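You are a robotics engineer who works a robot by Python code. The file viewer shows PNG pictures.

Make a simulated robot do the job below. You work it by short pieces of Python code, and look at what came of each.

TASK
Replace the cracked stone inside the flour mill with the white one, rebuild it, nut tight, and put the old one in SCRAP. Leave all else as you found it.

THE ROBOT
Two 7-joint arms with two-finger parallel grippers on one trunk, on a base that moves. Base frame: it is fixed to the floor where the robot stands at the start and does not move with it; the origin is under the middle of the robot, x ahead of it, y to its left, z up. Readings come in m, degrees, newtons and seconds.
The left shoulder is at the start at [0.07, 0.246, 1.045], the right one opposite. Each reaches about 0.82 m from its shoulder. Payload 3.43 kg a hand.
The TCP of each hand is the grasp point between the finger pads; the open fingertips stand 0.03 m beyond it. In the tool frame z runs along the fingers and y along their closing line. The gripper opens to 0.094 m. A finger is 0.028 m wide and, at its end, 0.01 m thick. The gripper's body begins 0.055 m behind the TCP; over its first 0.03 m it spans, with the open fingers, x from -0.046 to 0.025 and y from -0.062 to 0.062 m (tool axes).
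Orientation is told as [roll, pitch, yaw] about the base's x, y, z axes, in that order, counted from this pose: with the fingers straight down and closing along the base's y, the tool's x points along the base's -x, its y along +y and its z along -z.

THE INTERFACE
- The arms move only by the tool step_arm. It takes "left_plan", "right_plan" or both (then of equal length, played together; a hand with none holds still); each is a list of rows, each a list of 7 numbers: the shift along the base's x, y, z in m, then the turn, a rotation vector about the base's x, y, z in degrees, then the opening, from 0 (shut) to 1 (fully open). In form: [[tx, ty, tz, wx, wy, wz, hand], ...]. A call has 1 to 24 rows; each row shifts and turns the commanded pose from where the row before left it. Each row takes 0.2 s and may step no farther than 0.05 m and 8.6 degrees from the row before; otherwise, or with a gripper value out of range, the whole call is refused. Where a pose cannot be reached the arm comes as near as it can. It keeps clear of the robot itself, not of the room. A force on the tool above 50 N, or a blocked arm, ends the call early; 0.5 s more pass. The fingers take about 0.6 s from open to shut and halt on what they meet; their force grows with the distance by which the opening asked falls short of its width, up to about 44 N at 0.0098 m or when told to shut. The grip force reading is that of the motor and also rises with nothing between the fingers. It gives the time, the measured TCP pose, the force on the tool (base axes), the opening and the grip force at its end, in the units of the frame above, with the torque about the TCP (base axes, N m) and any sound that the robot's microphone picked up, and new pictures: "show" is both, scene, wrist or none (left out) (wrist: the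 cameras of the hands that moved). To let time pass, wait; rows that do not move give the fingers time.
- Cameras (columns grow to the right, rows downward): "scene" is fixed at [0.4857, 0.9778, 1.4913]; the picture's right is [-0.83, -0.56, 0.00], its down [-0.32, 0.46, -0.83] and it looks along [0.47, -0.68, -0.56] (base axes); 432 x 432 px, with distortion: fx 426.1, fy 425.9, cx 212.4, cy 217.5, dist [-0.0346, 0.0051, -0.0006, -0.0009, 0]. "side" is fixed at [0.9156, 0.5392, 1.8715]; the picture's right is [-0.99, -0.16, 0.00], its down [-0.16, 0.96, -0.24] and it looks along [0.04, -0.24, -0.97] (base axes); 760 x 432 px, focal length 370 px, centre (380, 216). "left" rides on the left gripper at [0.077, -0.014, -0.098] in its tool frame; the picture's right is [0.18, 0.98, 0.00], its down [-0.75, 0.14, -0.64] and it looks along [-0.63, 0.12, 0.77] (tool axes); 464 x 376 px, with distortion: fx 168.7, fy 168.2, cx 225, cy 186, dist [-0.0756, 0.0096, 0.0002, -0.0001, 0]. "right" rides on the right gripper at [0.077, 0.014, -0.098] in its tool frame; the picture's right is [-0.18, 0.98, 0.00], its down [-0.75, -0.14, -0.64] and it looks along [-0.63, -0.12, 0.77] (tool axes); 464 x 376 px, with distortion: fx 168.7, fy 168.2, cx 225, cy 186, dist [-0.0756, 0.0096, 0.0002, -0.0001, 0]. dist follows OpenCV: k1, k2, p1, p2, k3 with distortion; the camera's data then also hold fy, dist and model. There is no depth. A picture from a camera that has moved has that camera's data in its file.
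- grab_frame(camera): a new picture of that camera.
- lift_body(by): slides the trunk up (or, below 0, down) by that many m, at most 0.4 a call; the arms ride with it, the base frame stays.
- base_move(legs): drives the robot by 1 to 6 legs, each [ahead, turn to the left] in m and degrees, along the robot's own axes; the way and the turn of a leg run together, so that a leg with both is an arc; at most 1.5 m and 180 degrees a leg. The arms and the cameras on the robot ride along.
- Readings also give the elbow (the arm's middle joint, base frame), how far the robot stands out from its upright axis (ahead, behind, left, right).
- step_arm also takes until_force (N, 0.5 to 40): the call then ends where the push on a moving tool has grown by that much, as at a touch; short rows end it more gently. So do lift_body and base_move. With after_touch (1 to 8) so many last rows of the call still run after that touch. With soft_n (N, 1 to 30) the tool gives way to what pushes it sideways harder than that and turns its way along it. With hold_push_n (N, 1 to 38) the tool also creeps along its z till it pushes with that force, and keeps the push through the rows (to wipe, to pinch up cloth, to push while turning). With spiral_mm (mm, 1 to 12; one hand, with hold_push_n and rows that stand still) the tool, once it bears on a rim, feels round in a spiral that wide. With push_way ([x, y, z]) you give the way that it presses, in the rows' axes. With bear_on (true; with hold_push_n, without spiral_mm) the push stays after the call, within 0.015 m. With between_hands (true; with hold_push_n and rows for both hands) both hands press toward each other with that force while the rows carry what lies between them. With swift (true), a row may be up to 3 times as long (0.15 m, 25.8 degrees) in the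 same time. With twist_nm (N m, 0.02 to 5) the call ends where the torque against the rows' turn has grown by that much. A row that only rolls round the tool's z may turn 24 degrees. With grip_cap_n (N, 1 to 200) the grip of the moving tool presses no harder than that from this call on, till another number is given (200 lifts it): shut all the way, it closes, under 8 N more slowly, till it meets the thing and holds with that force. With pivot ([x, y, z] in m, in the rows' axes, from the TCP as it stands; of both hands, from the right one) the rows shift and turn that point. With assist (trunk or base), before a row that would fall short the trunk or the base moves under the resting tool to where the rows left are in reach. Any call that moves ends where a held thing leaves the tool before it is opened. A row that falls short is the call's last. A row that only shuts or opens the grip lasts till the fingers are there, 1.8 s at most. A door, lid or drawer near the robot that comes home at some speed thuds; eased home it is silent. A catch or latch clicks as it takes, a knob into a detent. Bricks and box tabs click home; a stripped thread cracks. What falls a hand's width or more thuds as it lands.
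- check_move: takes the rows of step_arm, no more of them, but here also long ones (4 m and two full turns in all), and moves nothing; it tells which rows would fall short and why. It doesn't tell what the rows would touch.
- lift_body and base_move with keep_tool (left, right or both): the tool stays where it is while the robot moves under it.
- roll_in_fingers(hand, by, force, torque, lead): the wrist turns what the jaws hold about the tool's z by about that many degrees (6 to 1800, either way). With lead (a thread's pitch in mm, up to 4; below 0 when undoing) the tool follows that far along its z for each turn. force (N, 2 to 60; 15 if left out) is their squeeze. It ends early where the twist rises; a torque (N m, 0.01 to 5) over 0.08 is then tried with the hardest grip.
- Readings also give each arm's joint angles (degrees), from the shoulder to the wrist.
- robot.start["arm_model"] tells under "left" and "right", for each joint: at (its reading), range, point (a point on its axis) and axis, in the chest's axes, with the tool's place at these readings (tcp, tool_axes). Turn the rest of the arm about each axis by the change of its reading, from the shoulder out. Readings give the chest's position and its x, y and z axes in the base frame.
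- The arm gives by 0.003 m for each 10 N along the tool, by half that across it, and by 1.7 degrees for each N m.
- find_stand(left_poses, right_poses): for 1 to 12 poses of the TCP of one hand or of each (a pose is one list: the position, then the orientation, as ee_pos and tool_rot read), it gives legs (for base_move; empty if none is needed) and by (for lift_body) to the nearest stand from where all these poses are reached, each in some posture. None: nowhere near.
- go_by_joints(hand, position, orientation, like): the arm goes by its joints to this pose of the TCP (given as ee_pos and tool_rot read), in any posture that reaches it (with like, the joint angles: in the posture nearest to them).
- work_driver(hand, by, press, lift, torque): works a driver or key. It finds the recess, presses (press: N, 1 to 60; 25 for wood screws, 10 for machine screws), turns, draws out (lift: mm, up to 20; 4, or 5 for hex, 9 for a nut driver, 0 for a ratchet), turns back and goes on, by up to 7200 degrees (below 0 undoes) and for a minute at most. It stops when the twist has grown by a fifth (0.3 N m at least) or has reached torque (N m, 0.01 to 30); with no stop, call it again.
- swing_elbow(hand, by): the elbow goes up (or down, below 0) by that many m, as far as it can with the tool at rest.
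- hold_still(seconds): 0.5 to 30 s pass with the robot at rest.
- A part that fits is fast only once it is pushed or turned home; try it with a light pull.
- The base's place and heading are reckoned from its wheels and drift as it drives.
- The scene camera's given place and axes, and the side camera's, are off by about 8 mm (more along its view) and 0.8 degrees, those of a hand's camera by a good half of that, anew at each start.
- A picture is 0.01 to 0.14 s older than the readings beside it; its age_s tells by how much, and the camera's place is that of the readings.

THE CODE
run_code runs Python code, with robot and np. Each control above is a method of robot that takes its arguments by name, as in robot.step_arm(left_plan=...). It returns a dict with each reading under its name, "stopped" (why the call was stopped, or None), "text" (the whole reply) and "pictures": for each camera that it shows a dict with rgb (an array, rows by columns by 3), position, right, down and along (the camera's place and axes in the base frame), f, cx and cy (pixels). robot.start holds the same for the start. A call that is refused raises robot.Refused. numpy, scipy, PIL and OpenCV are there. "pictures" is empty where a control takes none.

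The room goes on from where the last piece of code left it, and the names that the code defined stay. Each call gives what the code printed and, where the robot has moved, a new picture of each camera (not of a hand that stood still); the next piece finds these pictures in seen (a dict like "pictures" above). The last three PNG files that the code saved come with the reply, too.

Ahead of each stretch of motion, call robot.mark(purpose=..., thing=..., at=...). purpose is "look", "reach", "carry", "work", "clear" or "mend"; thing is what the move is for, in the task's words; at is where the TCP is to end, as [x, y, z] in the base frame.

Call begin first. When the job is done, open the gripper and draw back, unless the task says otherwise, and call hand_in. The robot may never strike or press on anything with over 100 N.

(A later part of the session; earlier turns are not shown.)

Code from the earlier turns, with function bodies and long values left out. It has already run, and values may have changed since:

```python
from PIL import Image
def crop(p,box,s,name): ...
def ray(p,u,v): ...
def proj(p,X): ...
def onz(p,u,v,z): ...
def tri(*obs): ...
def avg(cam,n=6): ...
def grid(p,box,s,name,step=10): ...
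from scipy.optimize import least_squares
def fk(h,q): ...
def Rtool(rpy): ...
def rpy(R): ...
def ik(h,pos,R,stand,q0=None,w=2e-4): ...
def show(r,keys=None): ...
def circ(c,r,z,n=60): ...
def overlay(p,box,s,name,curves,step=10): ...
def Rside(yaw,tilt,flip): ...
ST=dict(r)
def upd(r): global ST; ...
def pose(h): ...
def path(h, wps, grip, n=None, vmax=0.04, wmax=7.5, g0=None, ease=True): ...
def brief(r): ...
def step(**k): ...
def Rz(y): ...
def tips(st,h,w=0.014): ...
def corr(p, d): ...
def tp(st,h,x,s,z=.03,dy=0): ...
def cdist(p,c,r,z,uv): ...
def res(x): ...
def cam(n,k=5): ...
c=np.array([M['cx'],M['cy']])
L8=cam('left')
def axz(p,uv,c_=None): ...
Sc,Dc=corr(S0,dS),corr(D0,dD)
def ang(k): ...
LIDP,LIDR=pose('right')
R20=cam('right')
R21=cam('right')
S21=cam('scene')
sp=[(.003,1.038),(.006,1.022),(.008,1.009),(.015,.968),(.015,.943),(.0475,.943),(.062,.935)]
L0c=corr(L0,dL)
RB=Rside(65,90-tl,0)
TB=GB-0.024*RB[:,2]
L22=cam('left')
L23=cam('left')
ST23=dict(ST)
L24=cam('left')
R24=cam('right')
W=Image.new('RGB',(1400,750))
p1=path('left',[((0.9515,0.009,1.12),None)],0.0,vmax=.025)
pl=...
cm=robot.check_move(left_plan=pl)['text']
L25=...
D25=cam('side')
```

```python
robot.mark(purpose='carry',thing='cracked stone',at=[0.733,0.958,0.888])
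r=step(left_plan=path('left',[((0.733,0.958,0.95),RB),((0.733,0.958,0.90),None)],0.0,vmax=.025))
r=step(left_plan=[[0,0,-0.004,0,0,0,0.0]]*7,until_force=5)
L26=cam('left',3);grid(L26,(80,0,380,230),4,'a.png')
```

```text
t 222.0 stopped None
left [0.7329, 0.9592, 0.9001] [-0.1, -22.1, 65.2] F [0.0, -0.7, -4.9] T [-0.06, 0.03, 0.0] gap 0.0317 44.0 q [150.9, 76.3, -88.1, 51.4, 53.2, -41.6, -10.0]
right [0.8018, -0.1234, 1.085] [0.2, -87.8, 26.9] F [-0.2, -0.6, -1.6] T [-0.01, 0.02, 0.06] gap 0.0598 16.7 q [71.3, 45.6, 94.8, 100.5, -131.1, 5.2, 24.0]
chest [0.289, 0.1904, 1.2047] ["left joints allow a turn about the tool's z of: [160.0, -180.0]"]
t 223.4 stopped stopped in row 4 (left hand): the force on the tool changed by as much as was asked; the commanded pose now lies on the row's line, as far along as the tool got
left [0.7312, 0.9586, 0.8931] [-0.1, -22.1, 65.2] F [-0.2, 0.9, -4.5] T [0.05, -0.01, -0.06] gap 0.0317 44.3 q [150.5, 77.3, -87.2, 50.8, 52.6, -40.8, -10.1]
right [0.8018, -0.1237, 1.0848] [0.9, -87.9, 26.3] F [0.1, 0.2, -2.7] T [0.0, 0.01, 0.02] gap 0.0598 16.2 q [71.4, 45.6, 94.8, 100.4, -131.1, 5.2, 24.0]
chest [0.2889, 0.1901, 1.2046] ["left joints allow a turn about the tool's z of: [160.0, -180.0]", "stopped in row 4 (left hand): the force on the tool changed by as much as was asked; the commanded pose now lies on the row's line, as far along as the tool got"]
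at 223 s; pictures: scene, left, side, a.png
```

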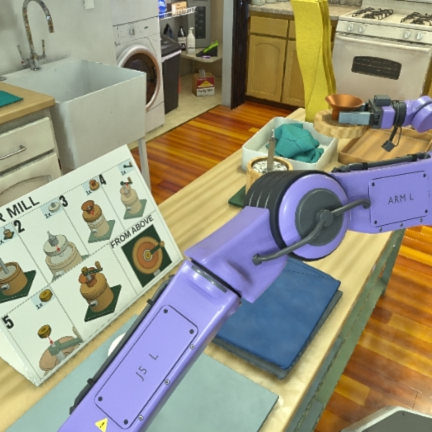

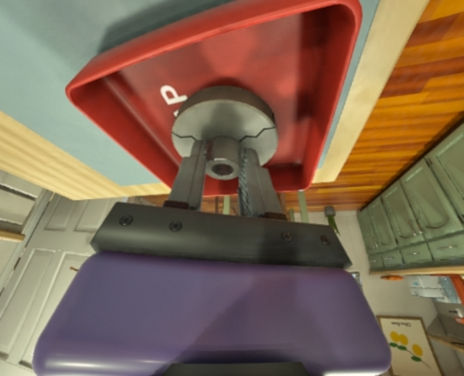

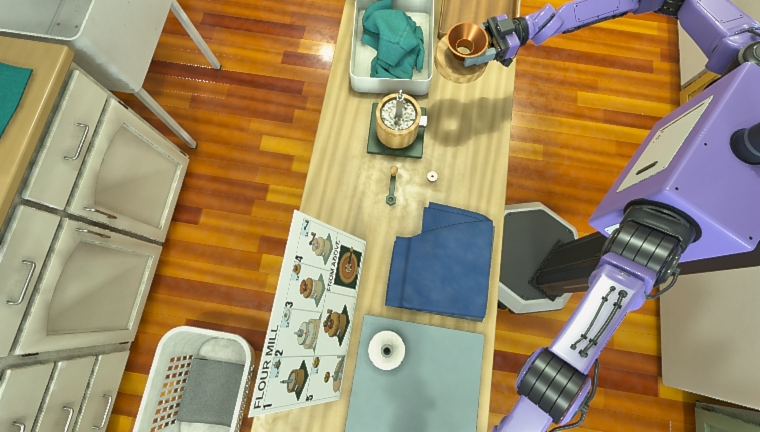

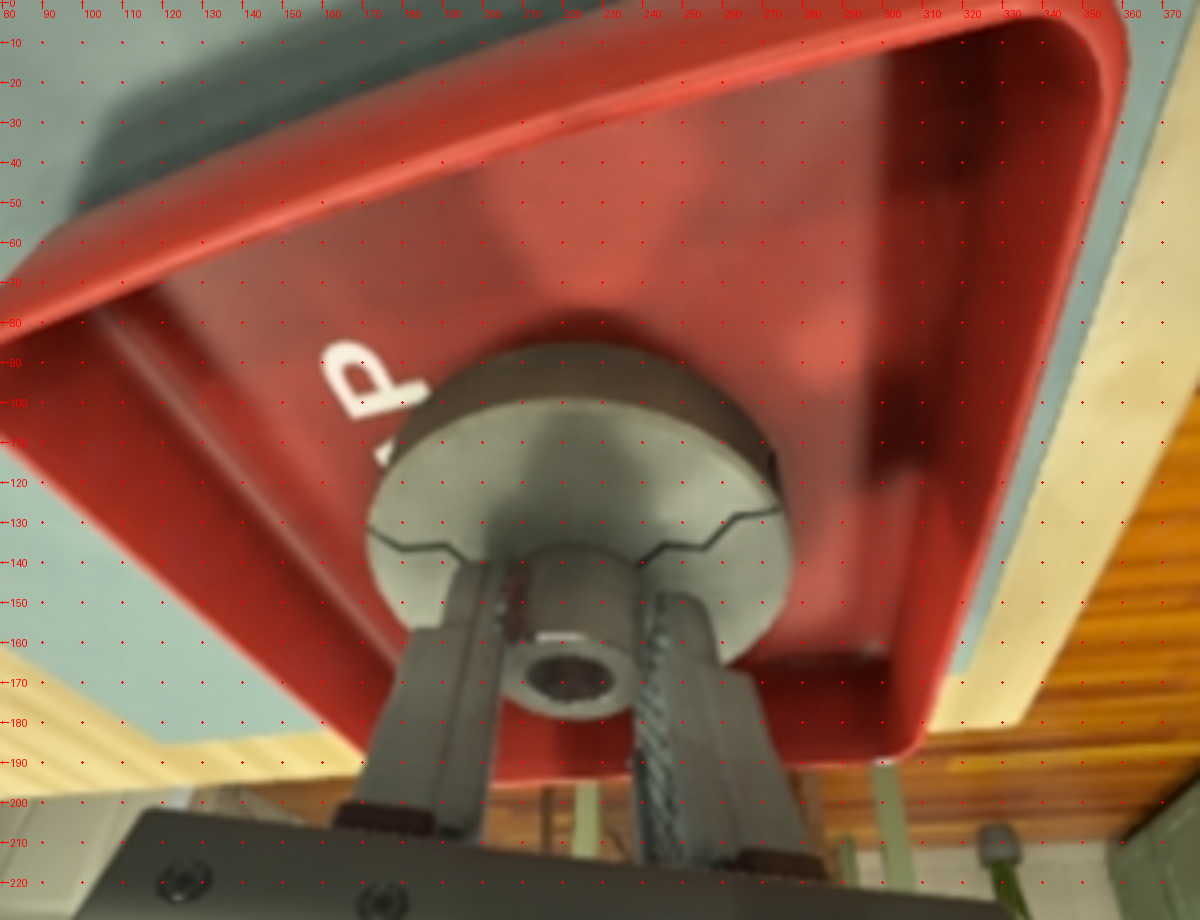

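```python
robot.mark(purpose='clear',thing='cracked stone',at=[0.731,0.95,0.96])
r=step(left_plan=[[0,0,-0.001,0,0,0,0.0],[0,0,0,0,0,0,0.52],[0,0,0,0,0,0,0.52]])
RW=Rside(30,68,0);GW=np.array([0.8855,0.634,0.865]);TW=GW-0.024*RW[:,2]
robot.mark(purpose='reach',thing='white stone',at=TW.tolist())
pl=path('left',[((0.729,0.95,0.945),RB),((0.76,0.88,0.975),Rside(57,68,0)),((TW[0]-.01,TW[1]+.02,0.96),Rside(32,68,0)),(TW+[0,0,.035],RW)],0.55)
r=step(left_plan=pl)
L27=cam('left');S27=cam('scene')
wp=[(.015,.873),(.009,.873),(.015,.847),(.0475,.847),(.0475,.825)]
overlay(L27,(155,50,295,200),7,'a.png',[circ(GW,r_,z) for r_,z in wp]+tips(ST,'left'),5)
```

```text
t 224.2 stopped None
left [0.7317, 0.9591, 0.8911] [0.1, -22.2, 65.3] F [-0.3, -0.1, 1.1] T [0.01, 0.01, 0.0] gap 0.0489 0.0 q [150.4, 77.5, -86.8, 50.6, 52.2, -40.7, -9.9]
right [0.8004, -0.1242, 1.0863] [1.1, -88.0, 26.1] F [0.7, 0.2, -2.5] T [-0.04, 0.05, 0.0] gap 0.0598 17.0 q [71.3, 45.6, 94.8, 100.4, -131.1, 5.2, 24.0]
chest [0.2886, 0.1896, 1.2047] ["left joints allow a turn about the tool's z of: [160.0, -180.0]"]
t 228.1 stopped None
left [0.8781, 0.6294, 0.922] [-0.5, -22.0, 30.1] F [0.3, 0.2, -0.1] T [0.01, 0.02, 0.02] gap 0.0515 0.0 q [149.0, 37.6, -53.3, 105.6, 53.3, -9.8, -47.5]
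right [0.8003, -0.1245, 1.0862] [1.6, -88.0, 25.4] F [-0.4, 0.4, -2.8] T [-0.02, 0.02, -0.03] gap 0.0598 16.3 q [71.3, 45.6, 94.8, 100.4, -131.1, 5.2, 24.0]
chest [0.289, 0.189, 1.204] ["left joints allow a turn about the tool's z of: [230.0, -230.0]"]
at 228 s; pictures: scene, left, side, a.png
```

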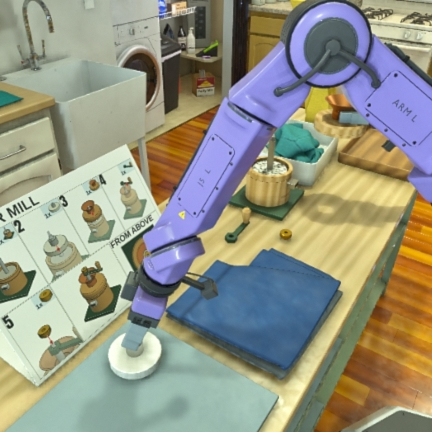

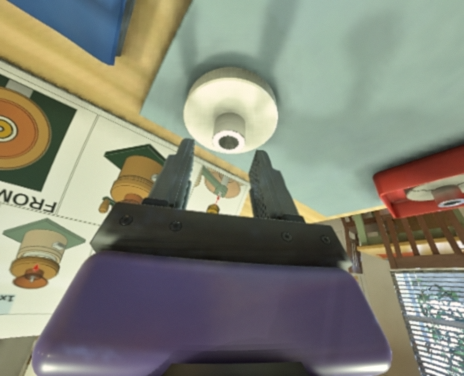

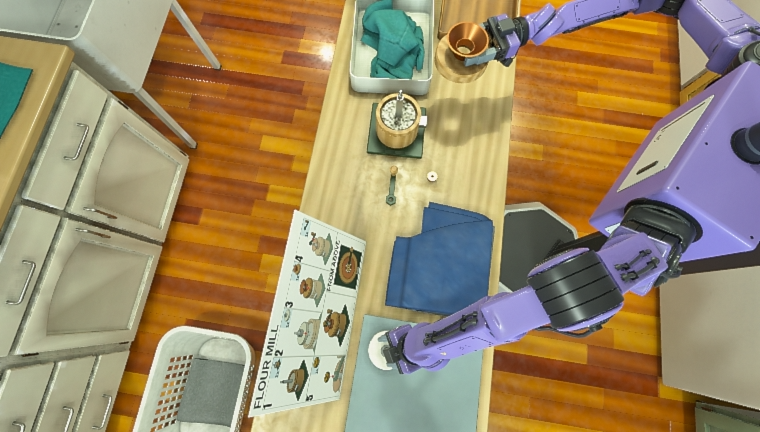

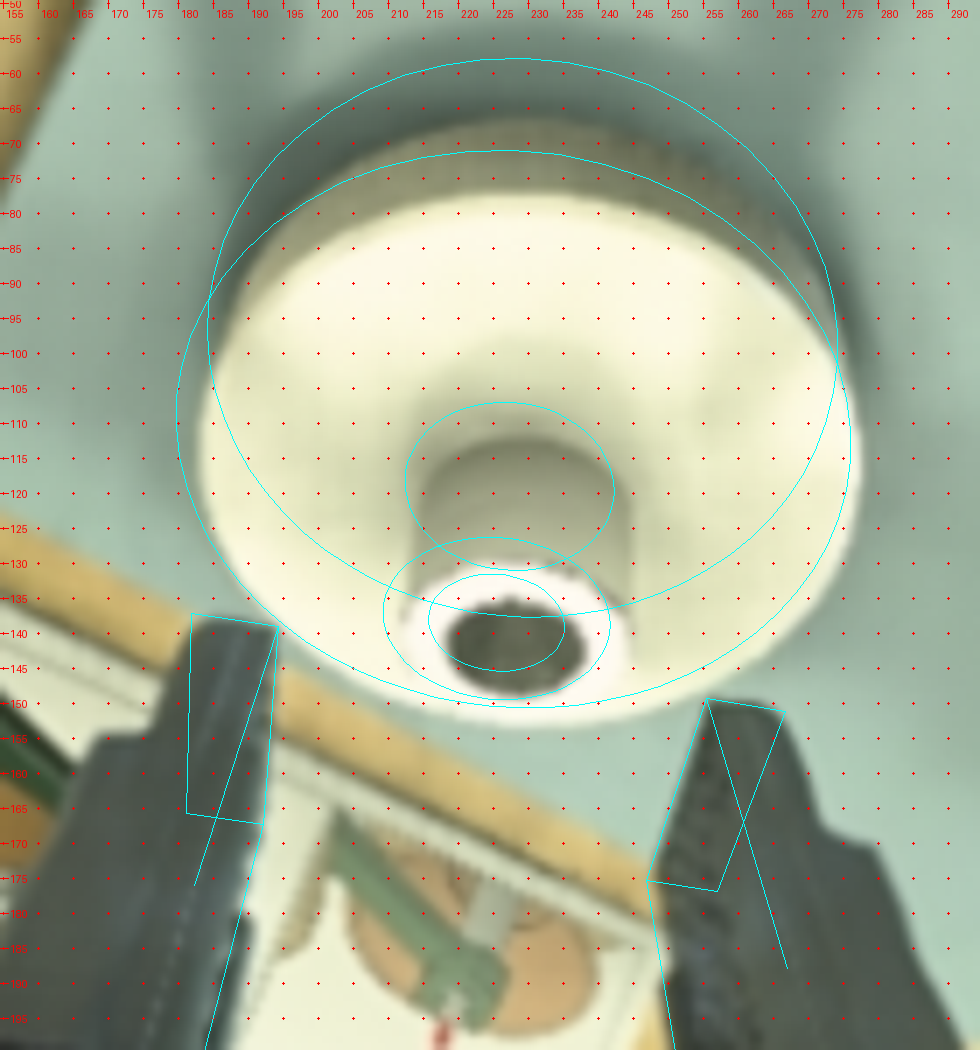

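```python
def f(x):
    cc=x[:2];zt_,zh,rs,rh,ro=x[2:7];E=[]
    E.append(cdist(L27,cc,rs,zt_,[(182.7,113),(277.5,116),(231,153.5),(228,77.3),(193,138),(268,137.5),(195,87.8),(262,87.5)]))
    E.append(cdist(L27,cc,rh,zh,[(218.3,141.5),(238.3,143),(228,135.5),(228.5,149)]))
    E.append(cdist(L27,cc,ro,zh,[(211.7,141),(244.5,143),(228,129.7)]))
    E.append(cdist(L27,cc,ro,zt_,[(229.3,112),(219,115.5),(240,116.5)])*.7)
    E.append(proj(Sc,[*cc,zh])[0]*.5-np.array([133,341])*.5);E.append(proj(Dc,[*cc,zh])[0]*.5-np.array([386.4,350.5])*.5)
    E.append([(ro-.016)/.0003,(rs-.0475)/.001])
    return np.concatenate([np.ravel(e) for e in E])
s=least_squares(f,[.888,.638,.847,.873,.0475,.009,.016],x_scale=.002);print(s.x.round(4),s.fun.round(1));WS=s.x
# where the old stone's hub top sat in the picture when gripped
print('old hub top px (222.3,168.8) ->',axz(L23,(222.3,168.8)),'tcp',ST23['left_ee_pos'])
print('old hub top L22',axz(L22,(223.8,158)))
```

```text
[0.8866 0.638  0.849  0.8743 0.0472 0.0093 0.0158] [-0.1 -0.  -0.1 -0.2 -0.1 -1.5  0.6  0.5 -0.4  0.6 -0.2 -0.1 -0.6 -0.2
  0.1 -0.8 -1.  -1.1 -0.8  0.9 -0.1  0.9 -0.8 -0.3]
old hub top px (222.3,168.8) -> [0.9572 0.0015 0.9672] tcp [0.952, 0.0084, 0.9818]
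old hub top L22 [0.957  0.0013 0.967 ]
at 228 s; pictures: none, as the robot has not moved
```

```python
TW=np.array([0.8788,0.6335,0.8885])
r=step(left_plan=path('left',[(TW+[0,0,.018],RW),(TW,None)],0.46,n=4))
r=step(left_plan=[[0,0,0,0,0,0,0.0]]*2,grip_cap_n=40)
L28=cam('left');ST28=dict(ST)
W=Image.new('RGB',(1400,750));W.paste(grid(L25,(155,65,295,215),5,None),(0,0));W.paste(grid(L28,(155,65,295,215),5,None),(700,0));W.save('a.png')
```

```text
t 229.3 stopped None
left [0.8779, 0.6334, 0.889] [0.1, -21.8, 29.8] F [0.2, 0.5, 0.5] T [0.02, 0.0, -0.02] gap 0.0435 0.0 q [147.2, 43.9, -50.2, 102.5, 51.2, -5.0, -50.4]
right [0.8004, -0.1246, 1.0863] [1.5, -87.9, 25.8] F [0.9, 0.4, -2.3] T [-0.03, 0.06, -0.02] gap 0.0598 16.7 q [71.3, 45.6, 94.8, 100.4, -131.1, 5.2, 24.0]
chest [0.2891, 0.189, 1.204] ["left joints allow a turn about the tool's z of: [240.0, -240.0]"]
t 230.0 stopped None
left [0.878, 0.633, 0.889] [0.2, -21.8, 29.8] F [0.1, -0.9, 0.2] T [0.05, -0.04, 0.03] gap 0.0318 43.9 q [146.9, 43.8, -50.1, 102.5, 51.2, -5.0, -50.2]
right [0.8001, -0.1246, 1.0863] [1.8, -88.0, 25.6] F [0.0, 0.1, -2.6] T [-0.04, 0.03, 0.0] gap 0.0598 16.6 q [71.2, 45.6, 94.8, 100.4, -131.1, 5.2, 24.0]
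chest [0.2888, 0.1889, 1.204] ["left joints allow a turn about the tool's z of: [240.0, -240.0]"]
at 230 s; pictures: scene, left, side, a.png
```

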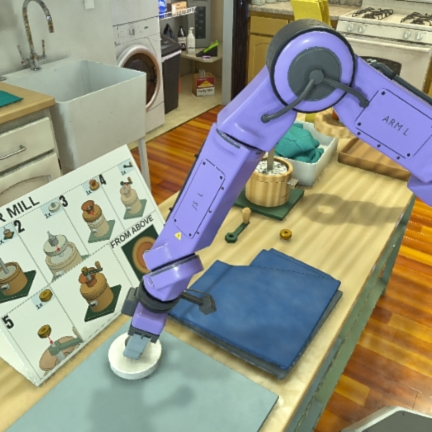

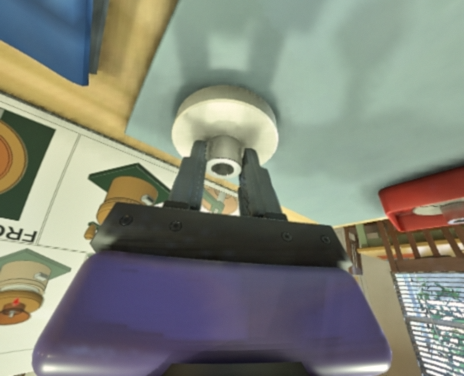

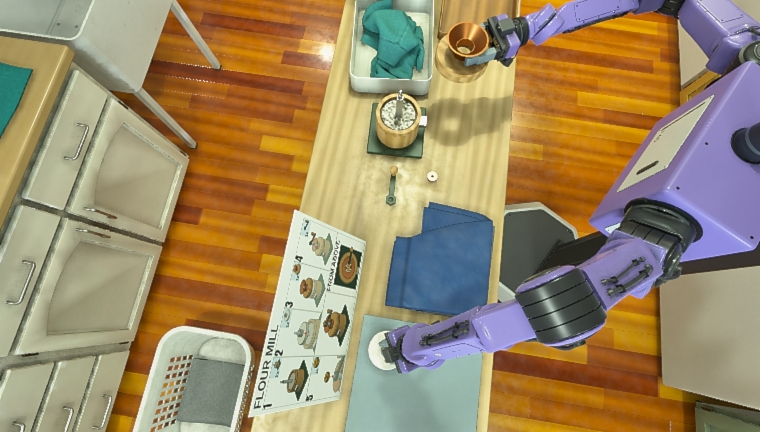

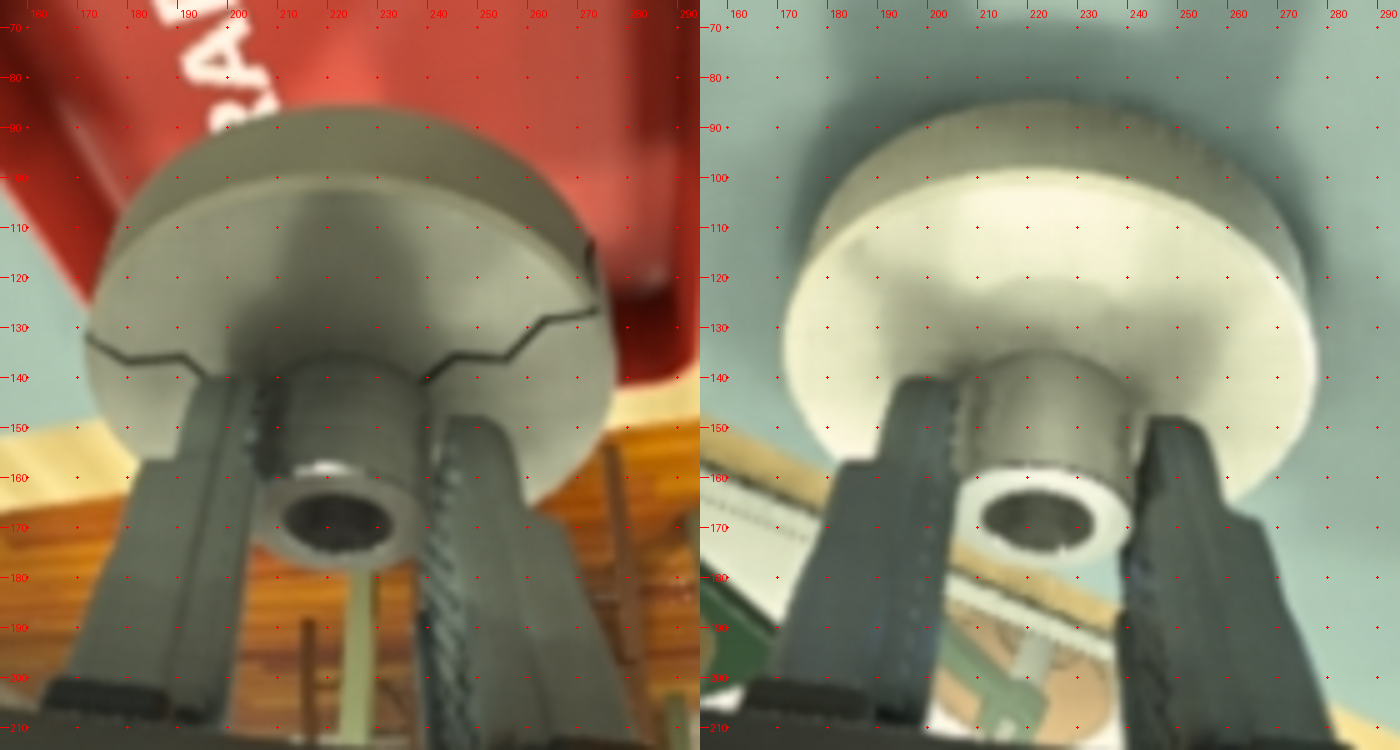

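```python
robot.mark(purpose='carry',thing='white stone',at=[0.952,0.0085,0.982])
RM2=Rside(-55.2,68.1,0)
pl=path('left',[((0.879,0.632,0.95),None),((0.90,0.50,1.06),Rside(12,68,0)),((0.935,0.20,1.125),Rside(-30,68,0)),((0.952,0.0087,1.125),RM2),((0.952,0.0087,1.108),None)],0.0,vmax=.042,wmax=7.5)
print(len(pl));cm=robot.check_move(left_plan=pl)['text'];print(cm)
if 'every row' in cm and len(pl)<=24:
    r=step(left_plan=pl)
    L29=cam('left');R29=cam('right');S29=cam('scene')
    overlay(L29,(155,35,295,195),6.5,'a.png',[circ(c,r_,z) for r_,z in sp],5);grid(R29,(190,10,310,110),9,'b.png',5);grid(S29,(240,90,305,180),11,'c.png',5)
```

```text
19
every row is in reach
t 234.8 stopped None
left [0.9527, 0.0077, 1.1079] [0.0, -21.9, -55.2] F [-0.4, -0.1, -4.6] T [0.03, 0.01, 0.01] gap 0.0318 43.4 q [137.4, -11.6, -7.2, 72.4, 43.8, -55.6, -22.2]
right [0.8008, -0.1235, 1.0852] [2.7, -87.9, 24.6] F [0.6, -1.2, -2.6] T [-0.02, 0.06, 0.0] gap 0.0598 16.8 q [71.3, 45.6, 94.8, 100.4, -131.1, 5.2, 24.0]
chest [0.2888, 0.1885, 1.2048] ["left joints allow a turn about the tool's z of: [200.0, -60.0]"]
at 235 s; pictures: scene, left, side, a.png, b.png, c.png
```

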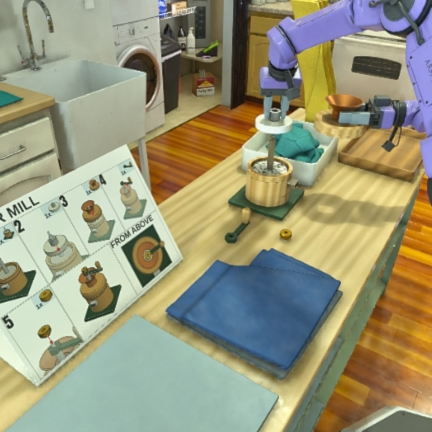

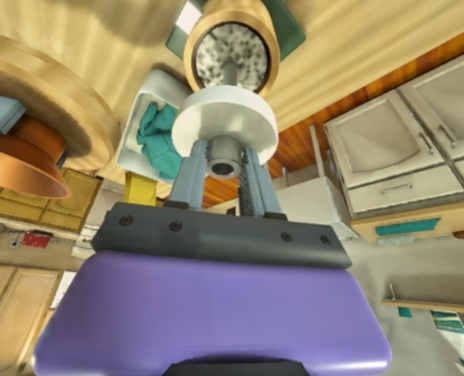

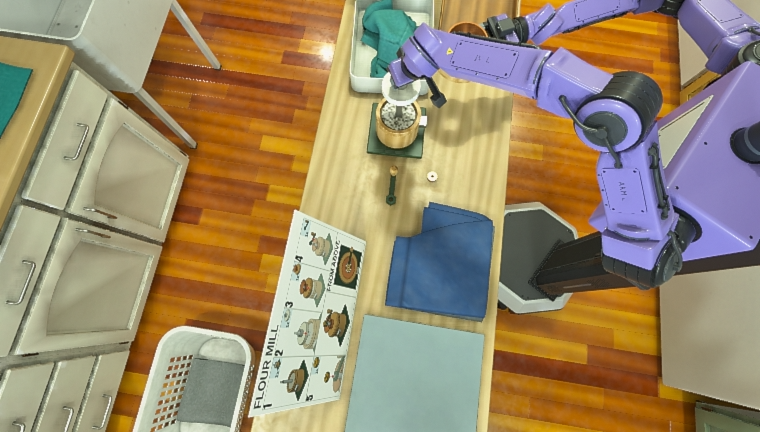

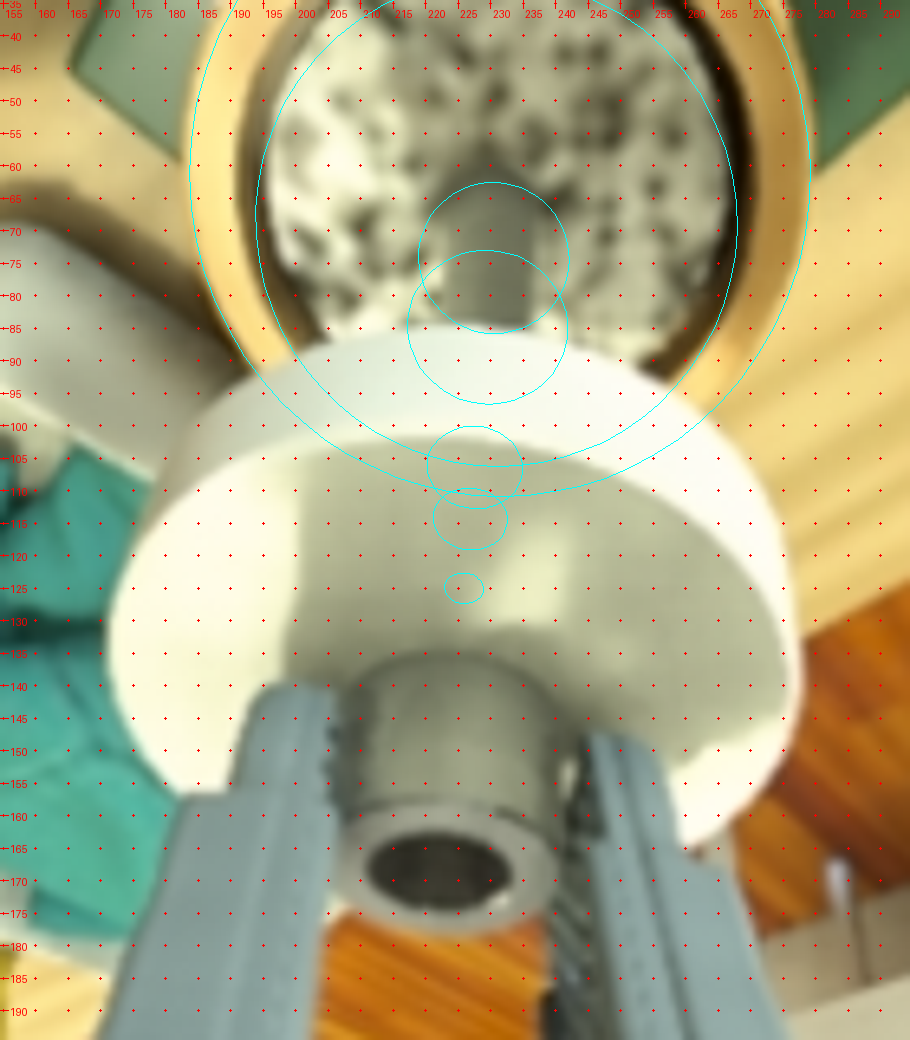

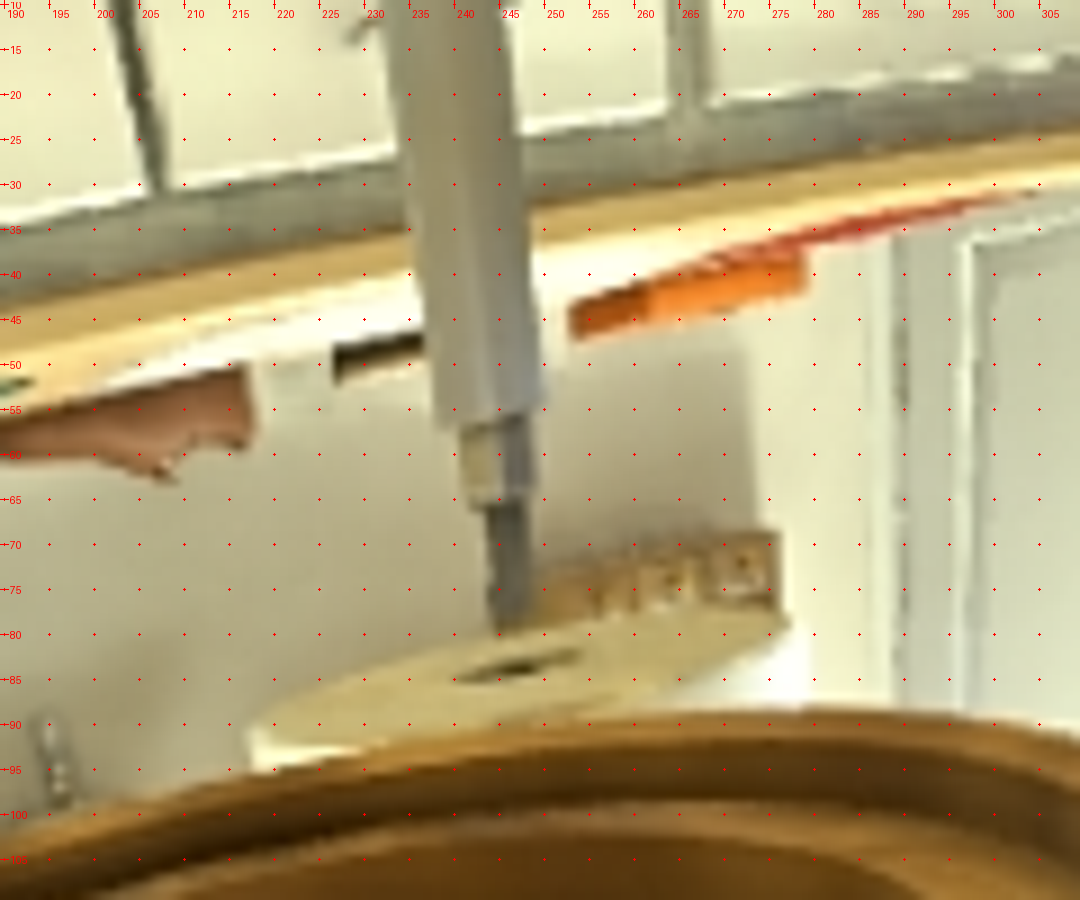

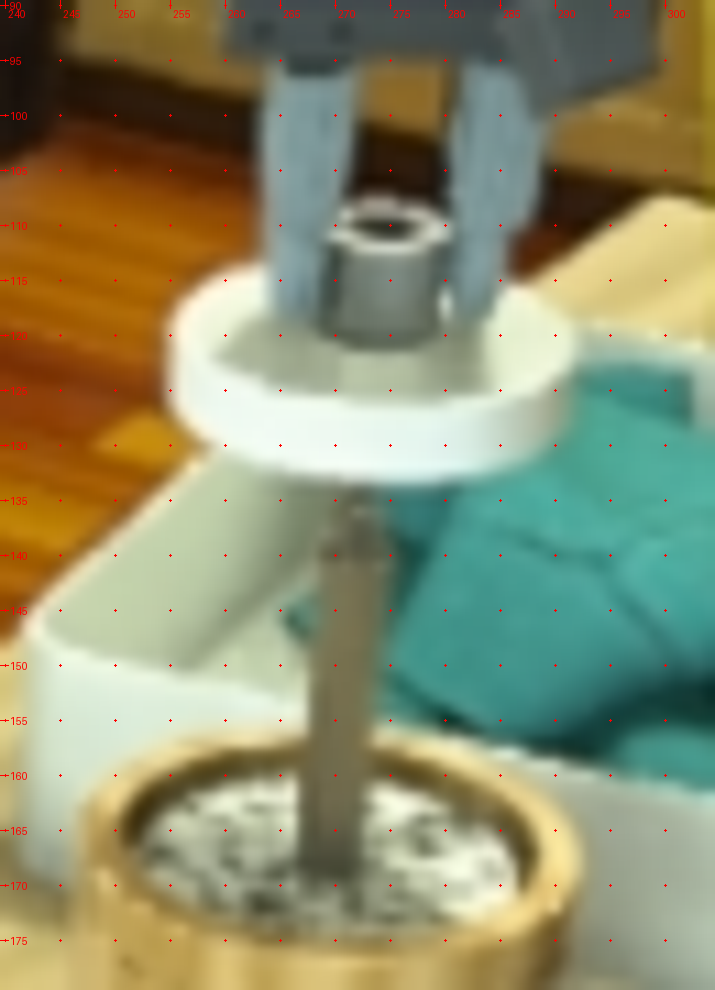

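```python
rows=[[-0.0003,0.0002,-0.008,0,0,0,0.0]]+[[0,0,-0.008,0,0,0,0.0]]*13+[[0,0,-0.004,0,0,0,0.0]]*6
r=step(left_plan=rows,until_force=8)
L30=cam('left');R30=cam('right');S30=cam('scene')
W=Image.new('RGB',(1400,750));W.paste(grid(L23,(155,65,295,215),5,None),(0,0));W.paste(grid(L30,(155,65,295,215),5,None),(700,0));W.save('a.png')
grid(S30,(240,110,305,190),11,'b.png',5)
```

```text
t 241.1 stopped stopped in row 20 (left hand): the force on the tool changed by as much as was asked; the commanded pose now lies on the row's line, as far along as the tool got
left [0.9516, 0.0088, 0.9841] [0.1, -22.3, -55.3] F [-0.4, -1.0, -2.3] T [-0.14, 0.09, -0.01] gap 0.0318 43.7 q [125.2, -10.8, -5.8, 74.6, 43.5, -38.5, -33.6]
right [0.7997, -0.1247, 1.0854] [2.3, -88.0, 24.9] F [0.6, -0.5, -3.3] T [-0.05, 0.05, -0.02] gap 0.0596 17.0 q [71.2, 45.6, 94.8, 100.4, -131.2, 5.3, 23.9]
chest [0.2886, 0.1882, 1.2055] ["left joints allow a turn about the tool's z of: [200.0, -110.0]", "stopped in row 20 (left hand): the force on the tool changed by as much as was asked; the commanded pose now lies on the row's line, as far along as the tool got"]
at 241 s; pictures: scene, left, side, a.png, b.png
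```

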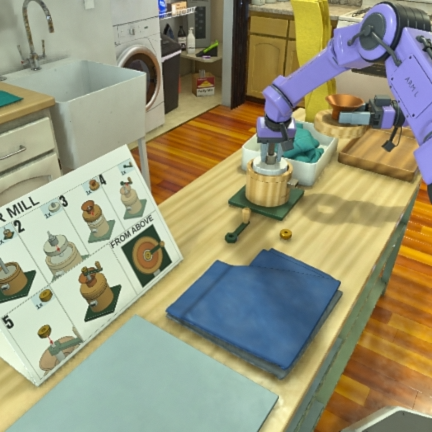

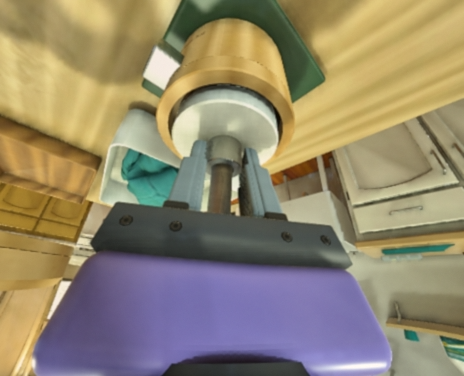

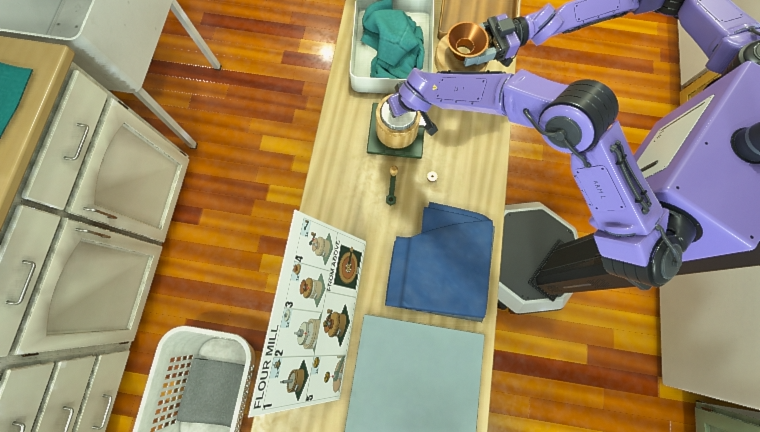

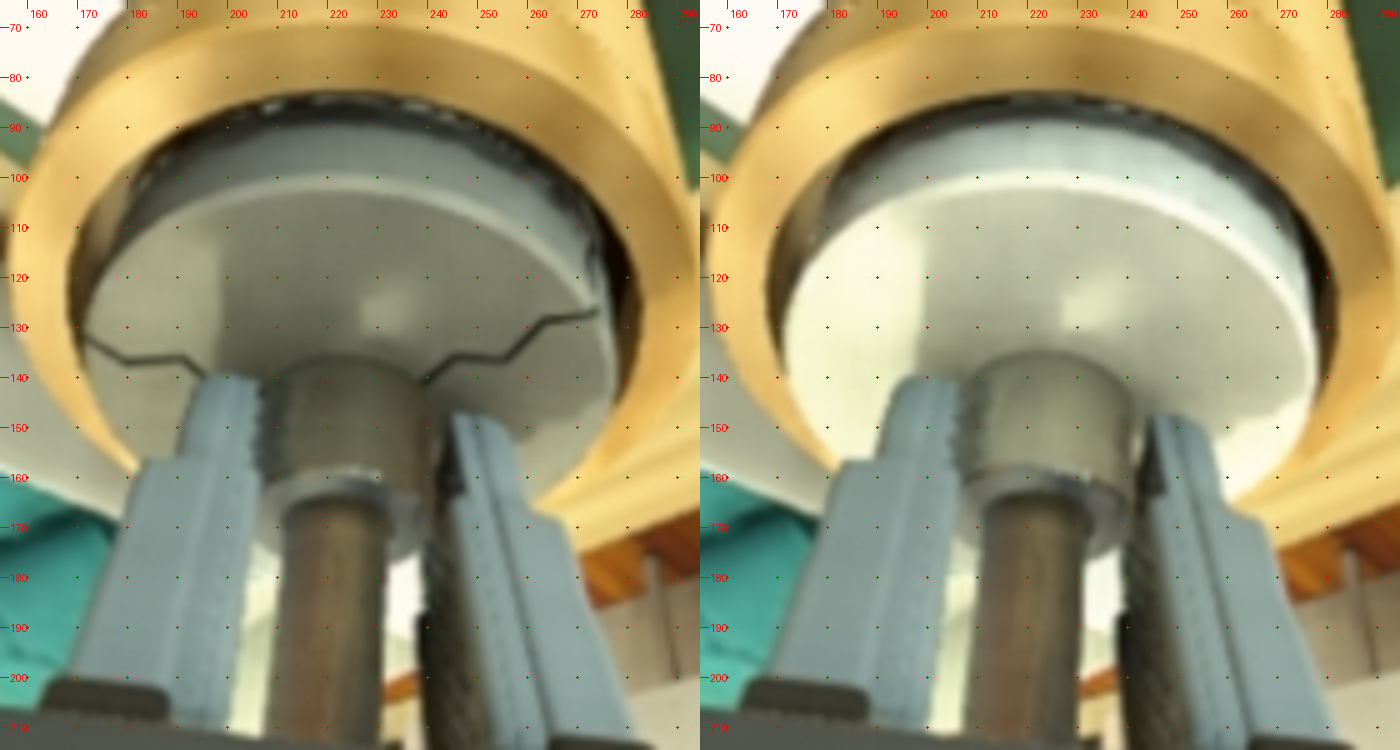

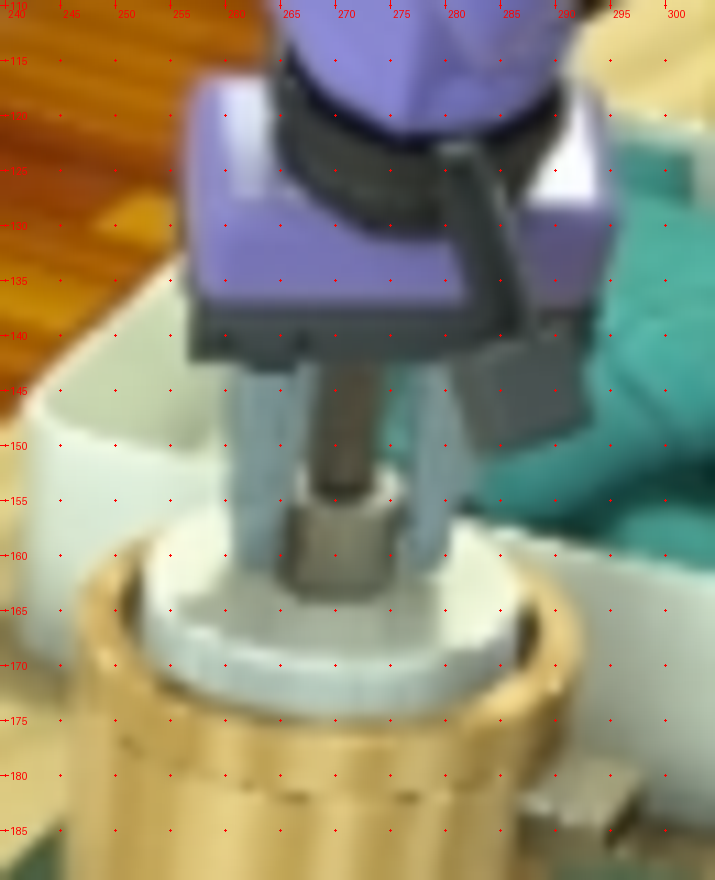

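```python
robot.mark(purpose='clear',thing='white stone',at=[0.945,0.20,1.05])
r=step(left_plan=[[0,0,-0.0007,0,0,0,0.0],[0,0,0,0,0,0,0.52],[0,0,0,0,0,0,0.52]])
pl=path('left',[((0.9515,0.0095,1.085),None),((0.947,0.08,1.09),Rside(-66,76,0)),((0.941,0.21,1.03),Rz(-86.6)),((0.9407,0.2266,0.93),None)],0.5)
print(robot.check_move(left_plan=pl)['text'])
r=step(left_plan=pl)
S31=cam('scene');L31=cam('left');D31=cam('side');R31=cam('right')
robot.mark(purpose='carry',thing='hopper lid',at=LIDP.tolist())
pr=path('right',[((LIDP[0]-.03,LIDP[1]-.025,1.105),LIDR),((*LIDP[:2],1.102),None),((*LIDP[:2],1.03),None)],0.0,vmax=.025)
print(robot.check_move(right_plan=pr)['text'])
W=Image.new('RGB',(1400,900));W.paste(grid(S21,(240,120,300,195),11,None,5),(0,0));W.paste(grid(S31,(240,120,300,195),11,None,5),(700,0));W.save('a.png')
W=Image.new('RGB',(1500,800));W.paste(grid(R21,(100,70,350,230),3,None),(0,0));W.paste(grid(R31,(100,70,350,230),3,None),(750,0));W.crop((0,0,1500,480)).save('b.png')
grid(L31,(180,85,270,215),9,'c.png',5)
```

```text
t 242.7 stopped None
left [0.9511, 0.0086, 0.9816] [0.1, -22.3, -55.3] F [-0.1, -0.2, 0.0] T [-0.01, 0.0, -0.03] gap 0.0485 0.0 q [125.0, -10.8, -5.8, 74.5, 43.4, -38.3, -33.7]
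right [0.7996, -0.1246, 1.0856] [1.9, -88.0, 25.4] F [0.3, -0.1, -2.7] T [-0.02, 0.01, 0.0] gap 0.0596 16.5 q [71.2, 45.6, 94.8, 100.4, -131.2, 5.3, 23.9]
chest [0.2885, 0.1883, 1.2056] ["left joints allow a turn about the tool's z of: [200.0, -110.0]"]
every row is in reach
t 245.7 stopped None
left [0.9408, 0.2279, 0.9308] [-0.2, 0.4, -86.7] F [0.7, -0.1, 0.4] T [0.01, -0.01, 0.02] gap 0.0476 0.1 q [126.2, 4.6, -13.5, 85.7, 24.8, -48.7, -64.9]
right [0.7995, -0.1247, 1.0857] [1.9, -88.0, 25.4] F [-1.2, -0.1, -3.1] T [-0.07, 0.05, 0.0] gap 0.0596 16.7 q [71.2, 45.6, 94.8, 100.4, -131.2, 5.3, 23.9]
chest [0.2884, 0.1883, 1.2058] ["left joints allow a turn about the tool's z of: [160.0, -250.0]"]
every row is in reach
at 246 s; pictures: scene, left, side, a.png, b.png, c.png
```

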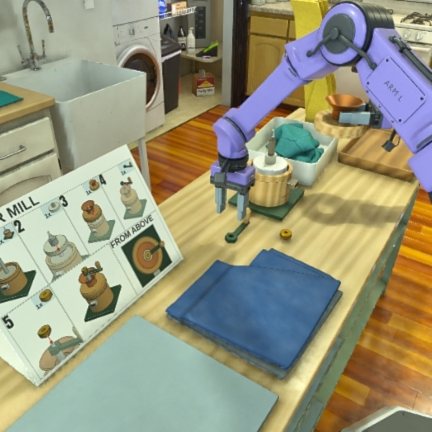

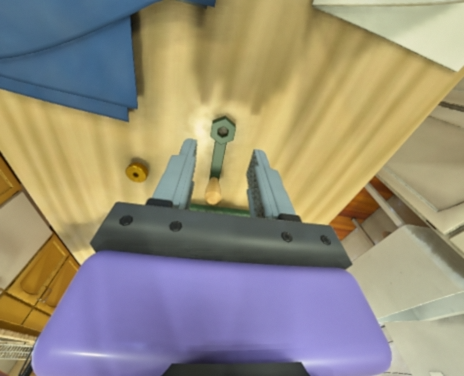

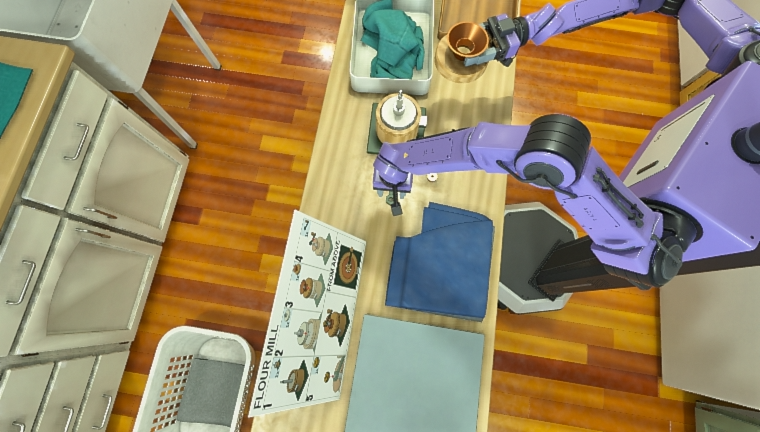

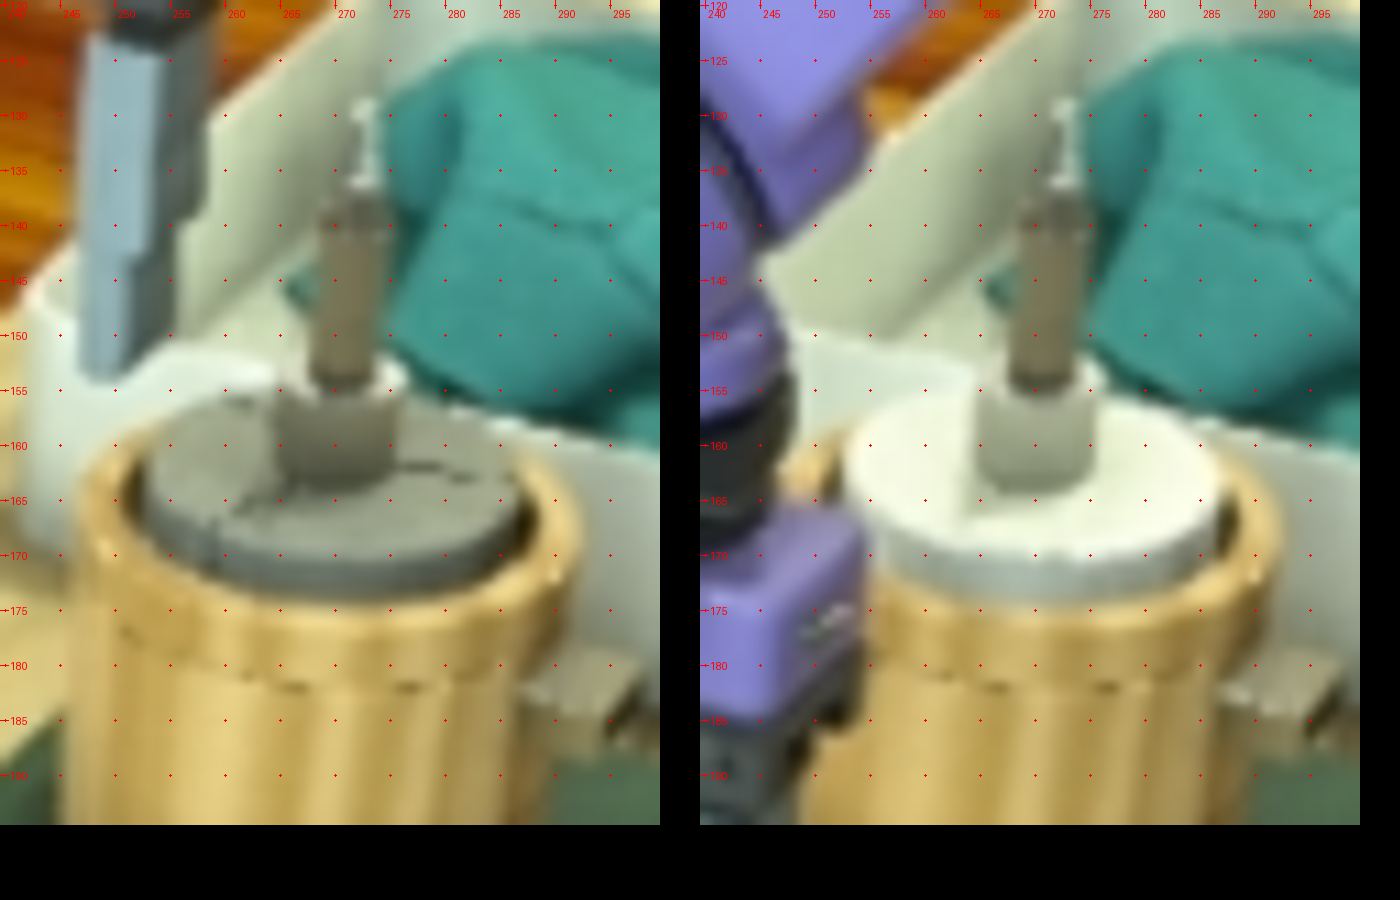

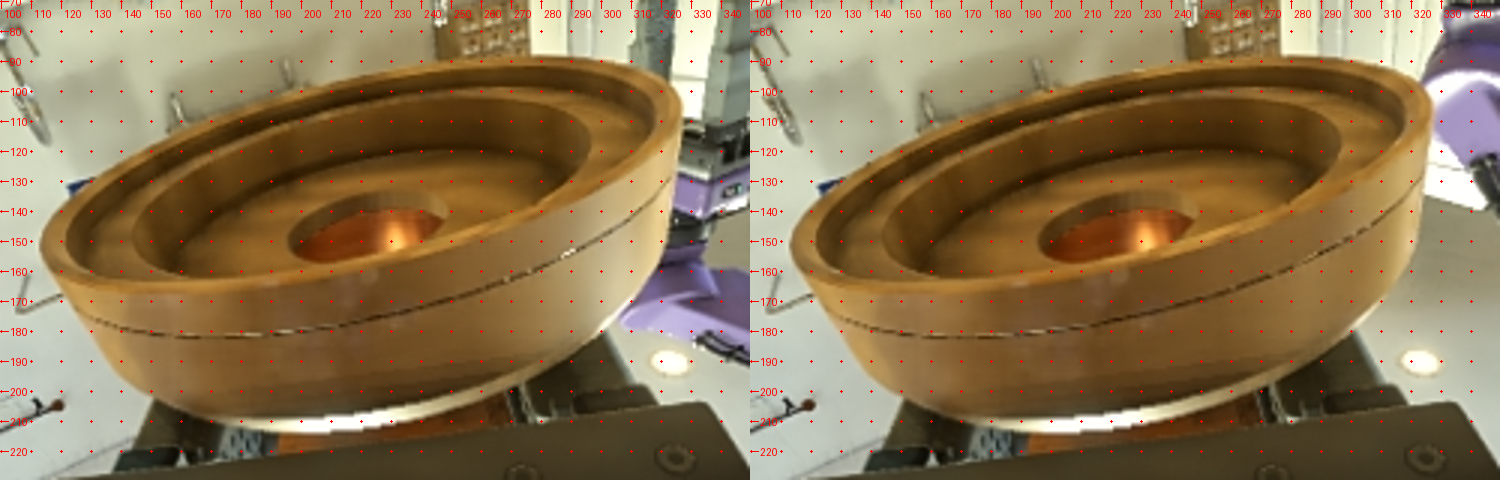

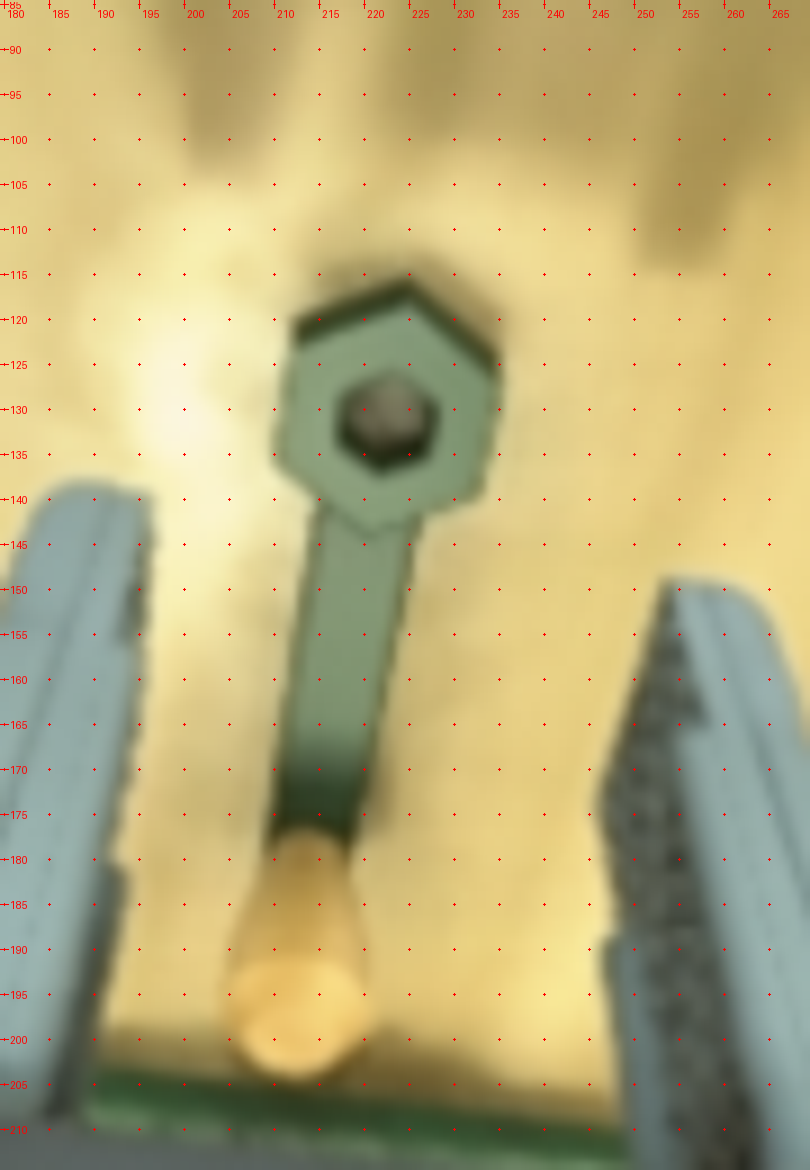

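```python
pr=path('right',[((LIDP[0]-.03,LIDP[1]-.025,1.105),LIDR),((*LIDP[:2],1.102),None)],0.0,vmax=.025)
r=step(right_plan=pr)
err=np.linalg.norm(pose('right')[0][:2]-LIDP[:2]);print(err)
if err<0.004:
    r=step(right_plan=path('right',[((*LIDP[:2],0.9933),LIDR)],0.0,vmax=.018))
R32=cam('right')
a=np.hstack([R20['rgb'][0:260,50:390],R32['rgb'][0:260,50:390]]);Image.fromarray(a).resize((1530,585),Image.BICUBIC).save('a.png')
b=R32['rgb'].copy();b[...,0]=R20['rgb'][...,0];grid({'rgb':b},(50,0,390,230),4,'b.png')
```

```text
t 248.1 stopped None
left [0.9411, 0.2278, 0.9304] [-0.2, 0.4, -86.7] F [0.1, 0.0, -0.3] T [0.03, -0.01, 0.01] gap 0.0476 0.1 q [126.2, 4.5, -13.5, 85.7, 24.8, -48.6, -64.9]
right [0.9417, -0.0063, 1.1031] [2.1, -88.0, 25.3] F [-0.5, 0.4, -2.3] T [-0.04, 0.02, 0.03] gap 0.0596 17.0 q [76.0, 9.8, 94.6, 66.3, -125.2, 2.0, 20.7]
chest [0.2885, 0.1884, 1.2058] ["right joints allow a turn about the tool's z of: [350.0, -230.0]"]
0.0014317821063276077
t 250.2 stopped None
left [0.9412, 0.228, 0.9303] [-0.2, 0.4, -86.7] F [-0.4, 0.9, -0.4] T [-0.01, 0.01, -0.04] gap 0.0476 0.0 q [126.2, 4.5, -13.5, 85.7, 24.8, -48.7, -64.9]
right [0.9405, -0.0091, 0.9915] [0.4, -87.9, 26.3] F [-0.1, -0.9, -2.8] T [0.02, 0.03, 0.04] gap 0.0596 16.2 q [66.7, 4.7, 90.9, 54.0, -135.1, 15.2, 18.2]
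chest [0.2887, 0.1887, 1.2051] ["right joints allow a turn about the tool's z of: [170.0, -210.0]"]
at 250 s; pictures: scene, right, side, a.png, b.png
```

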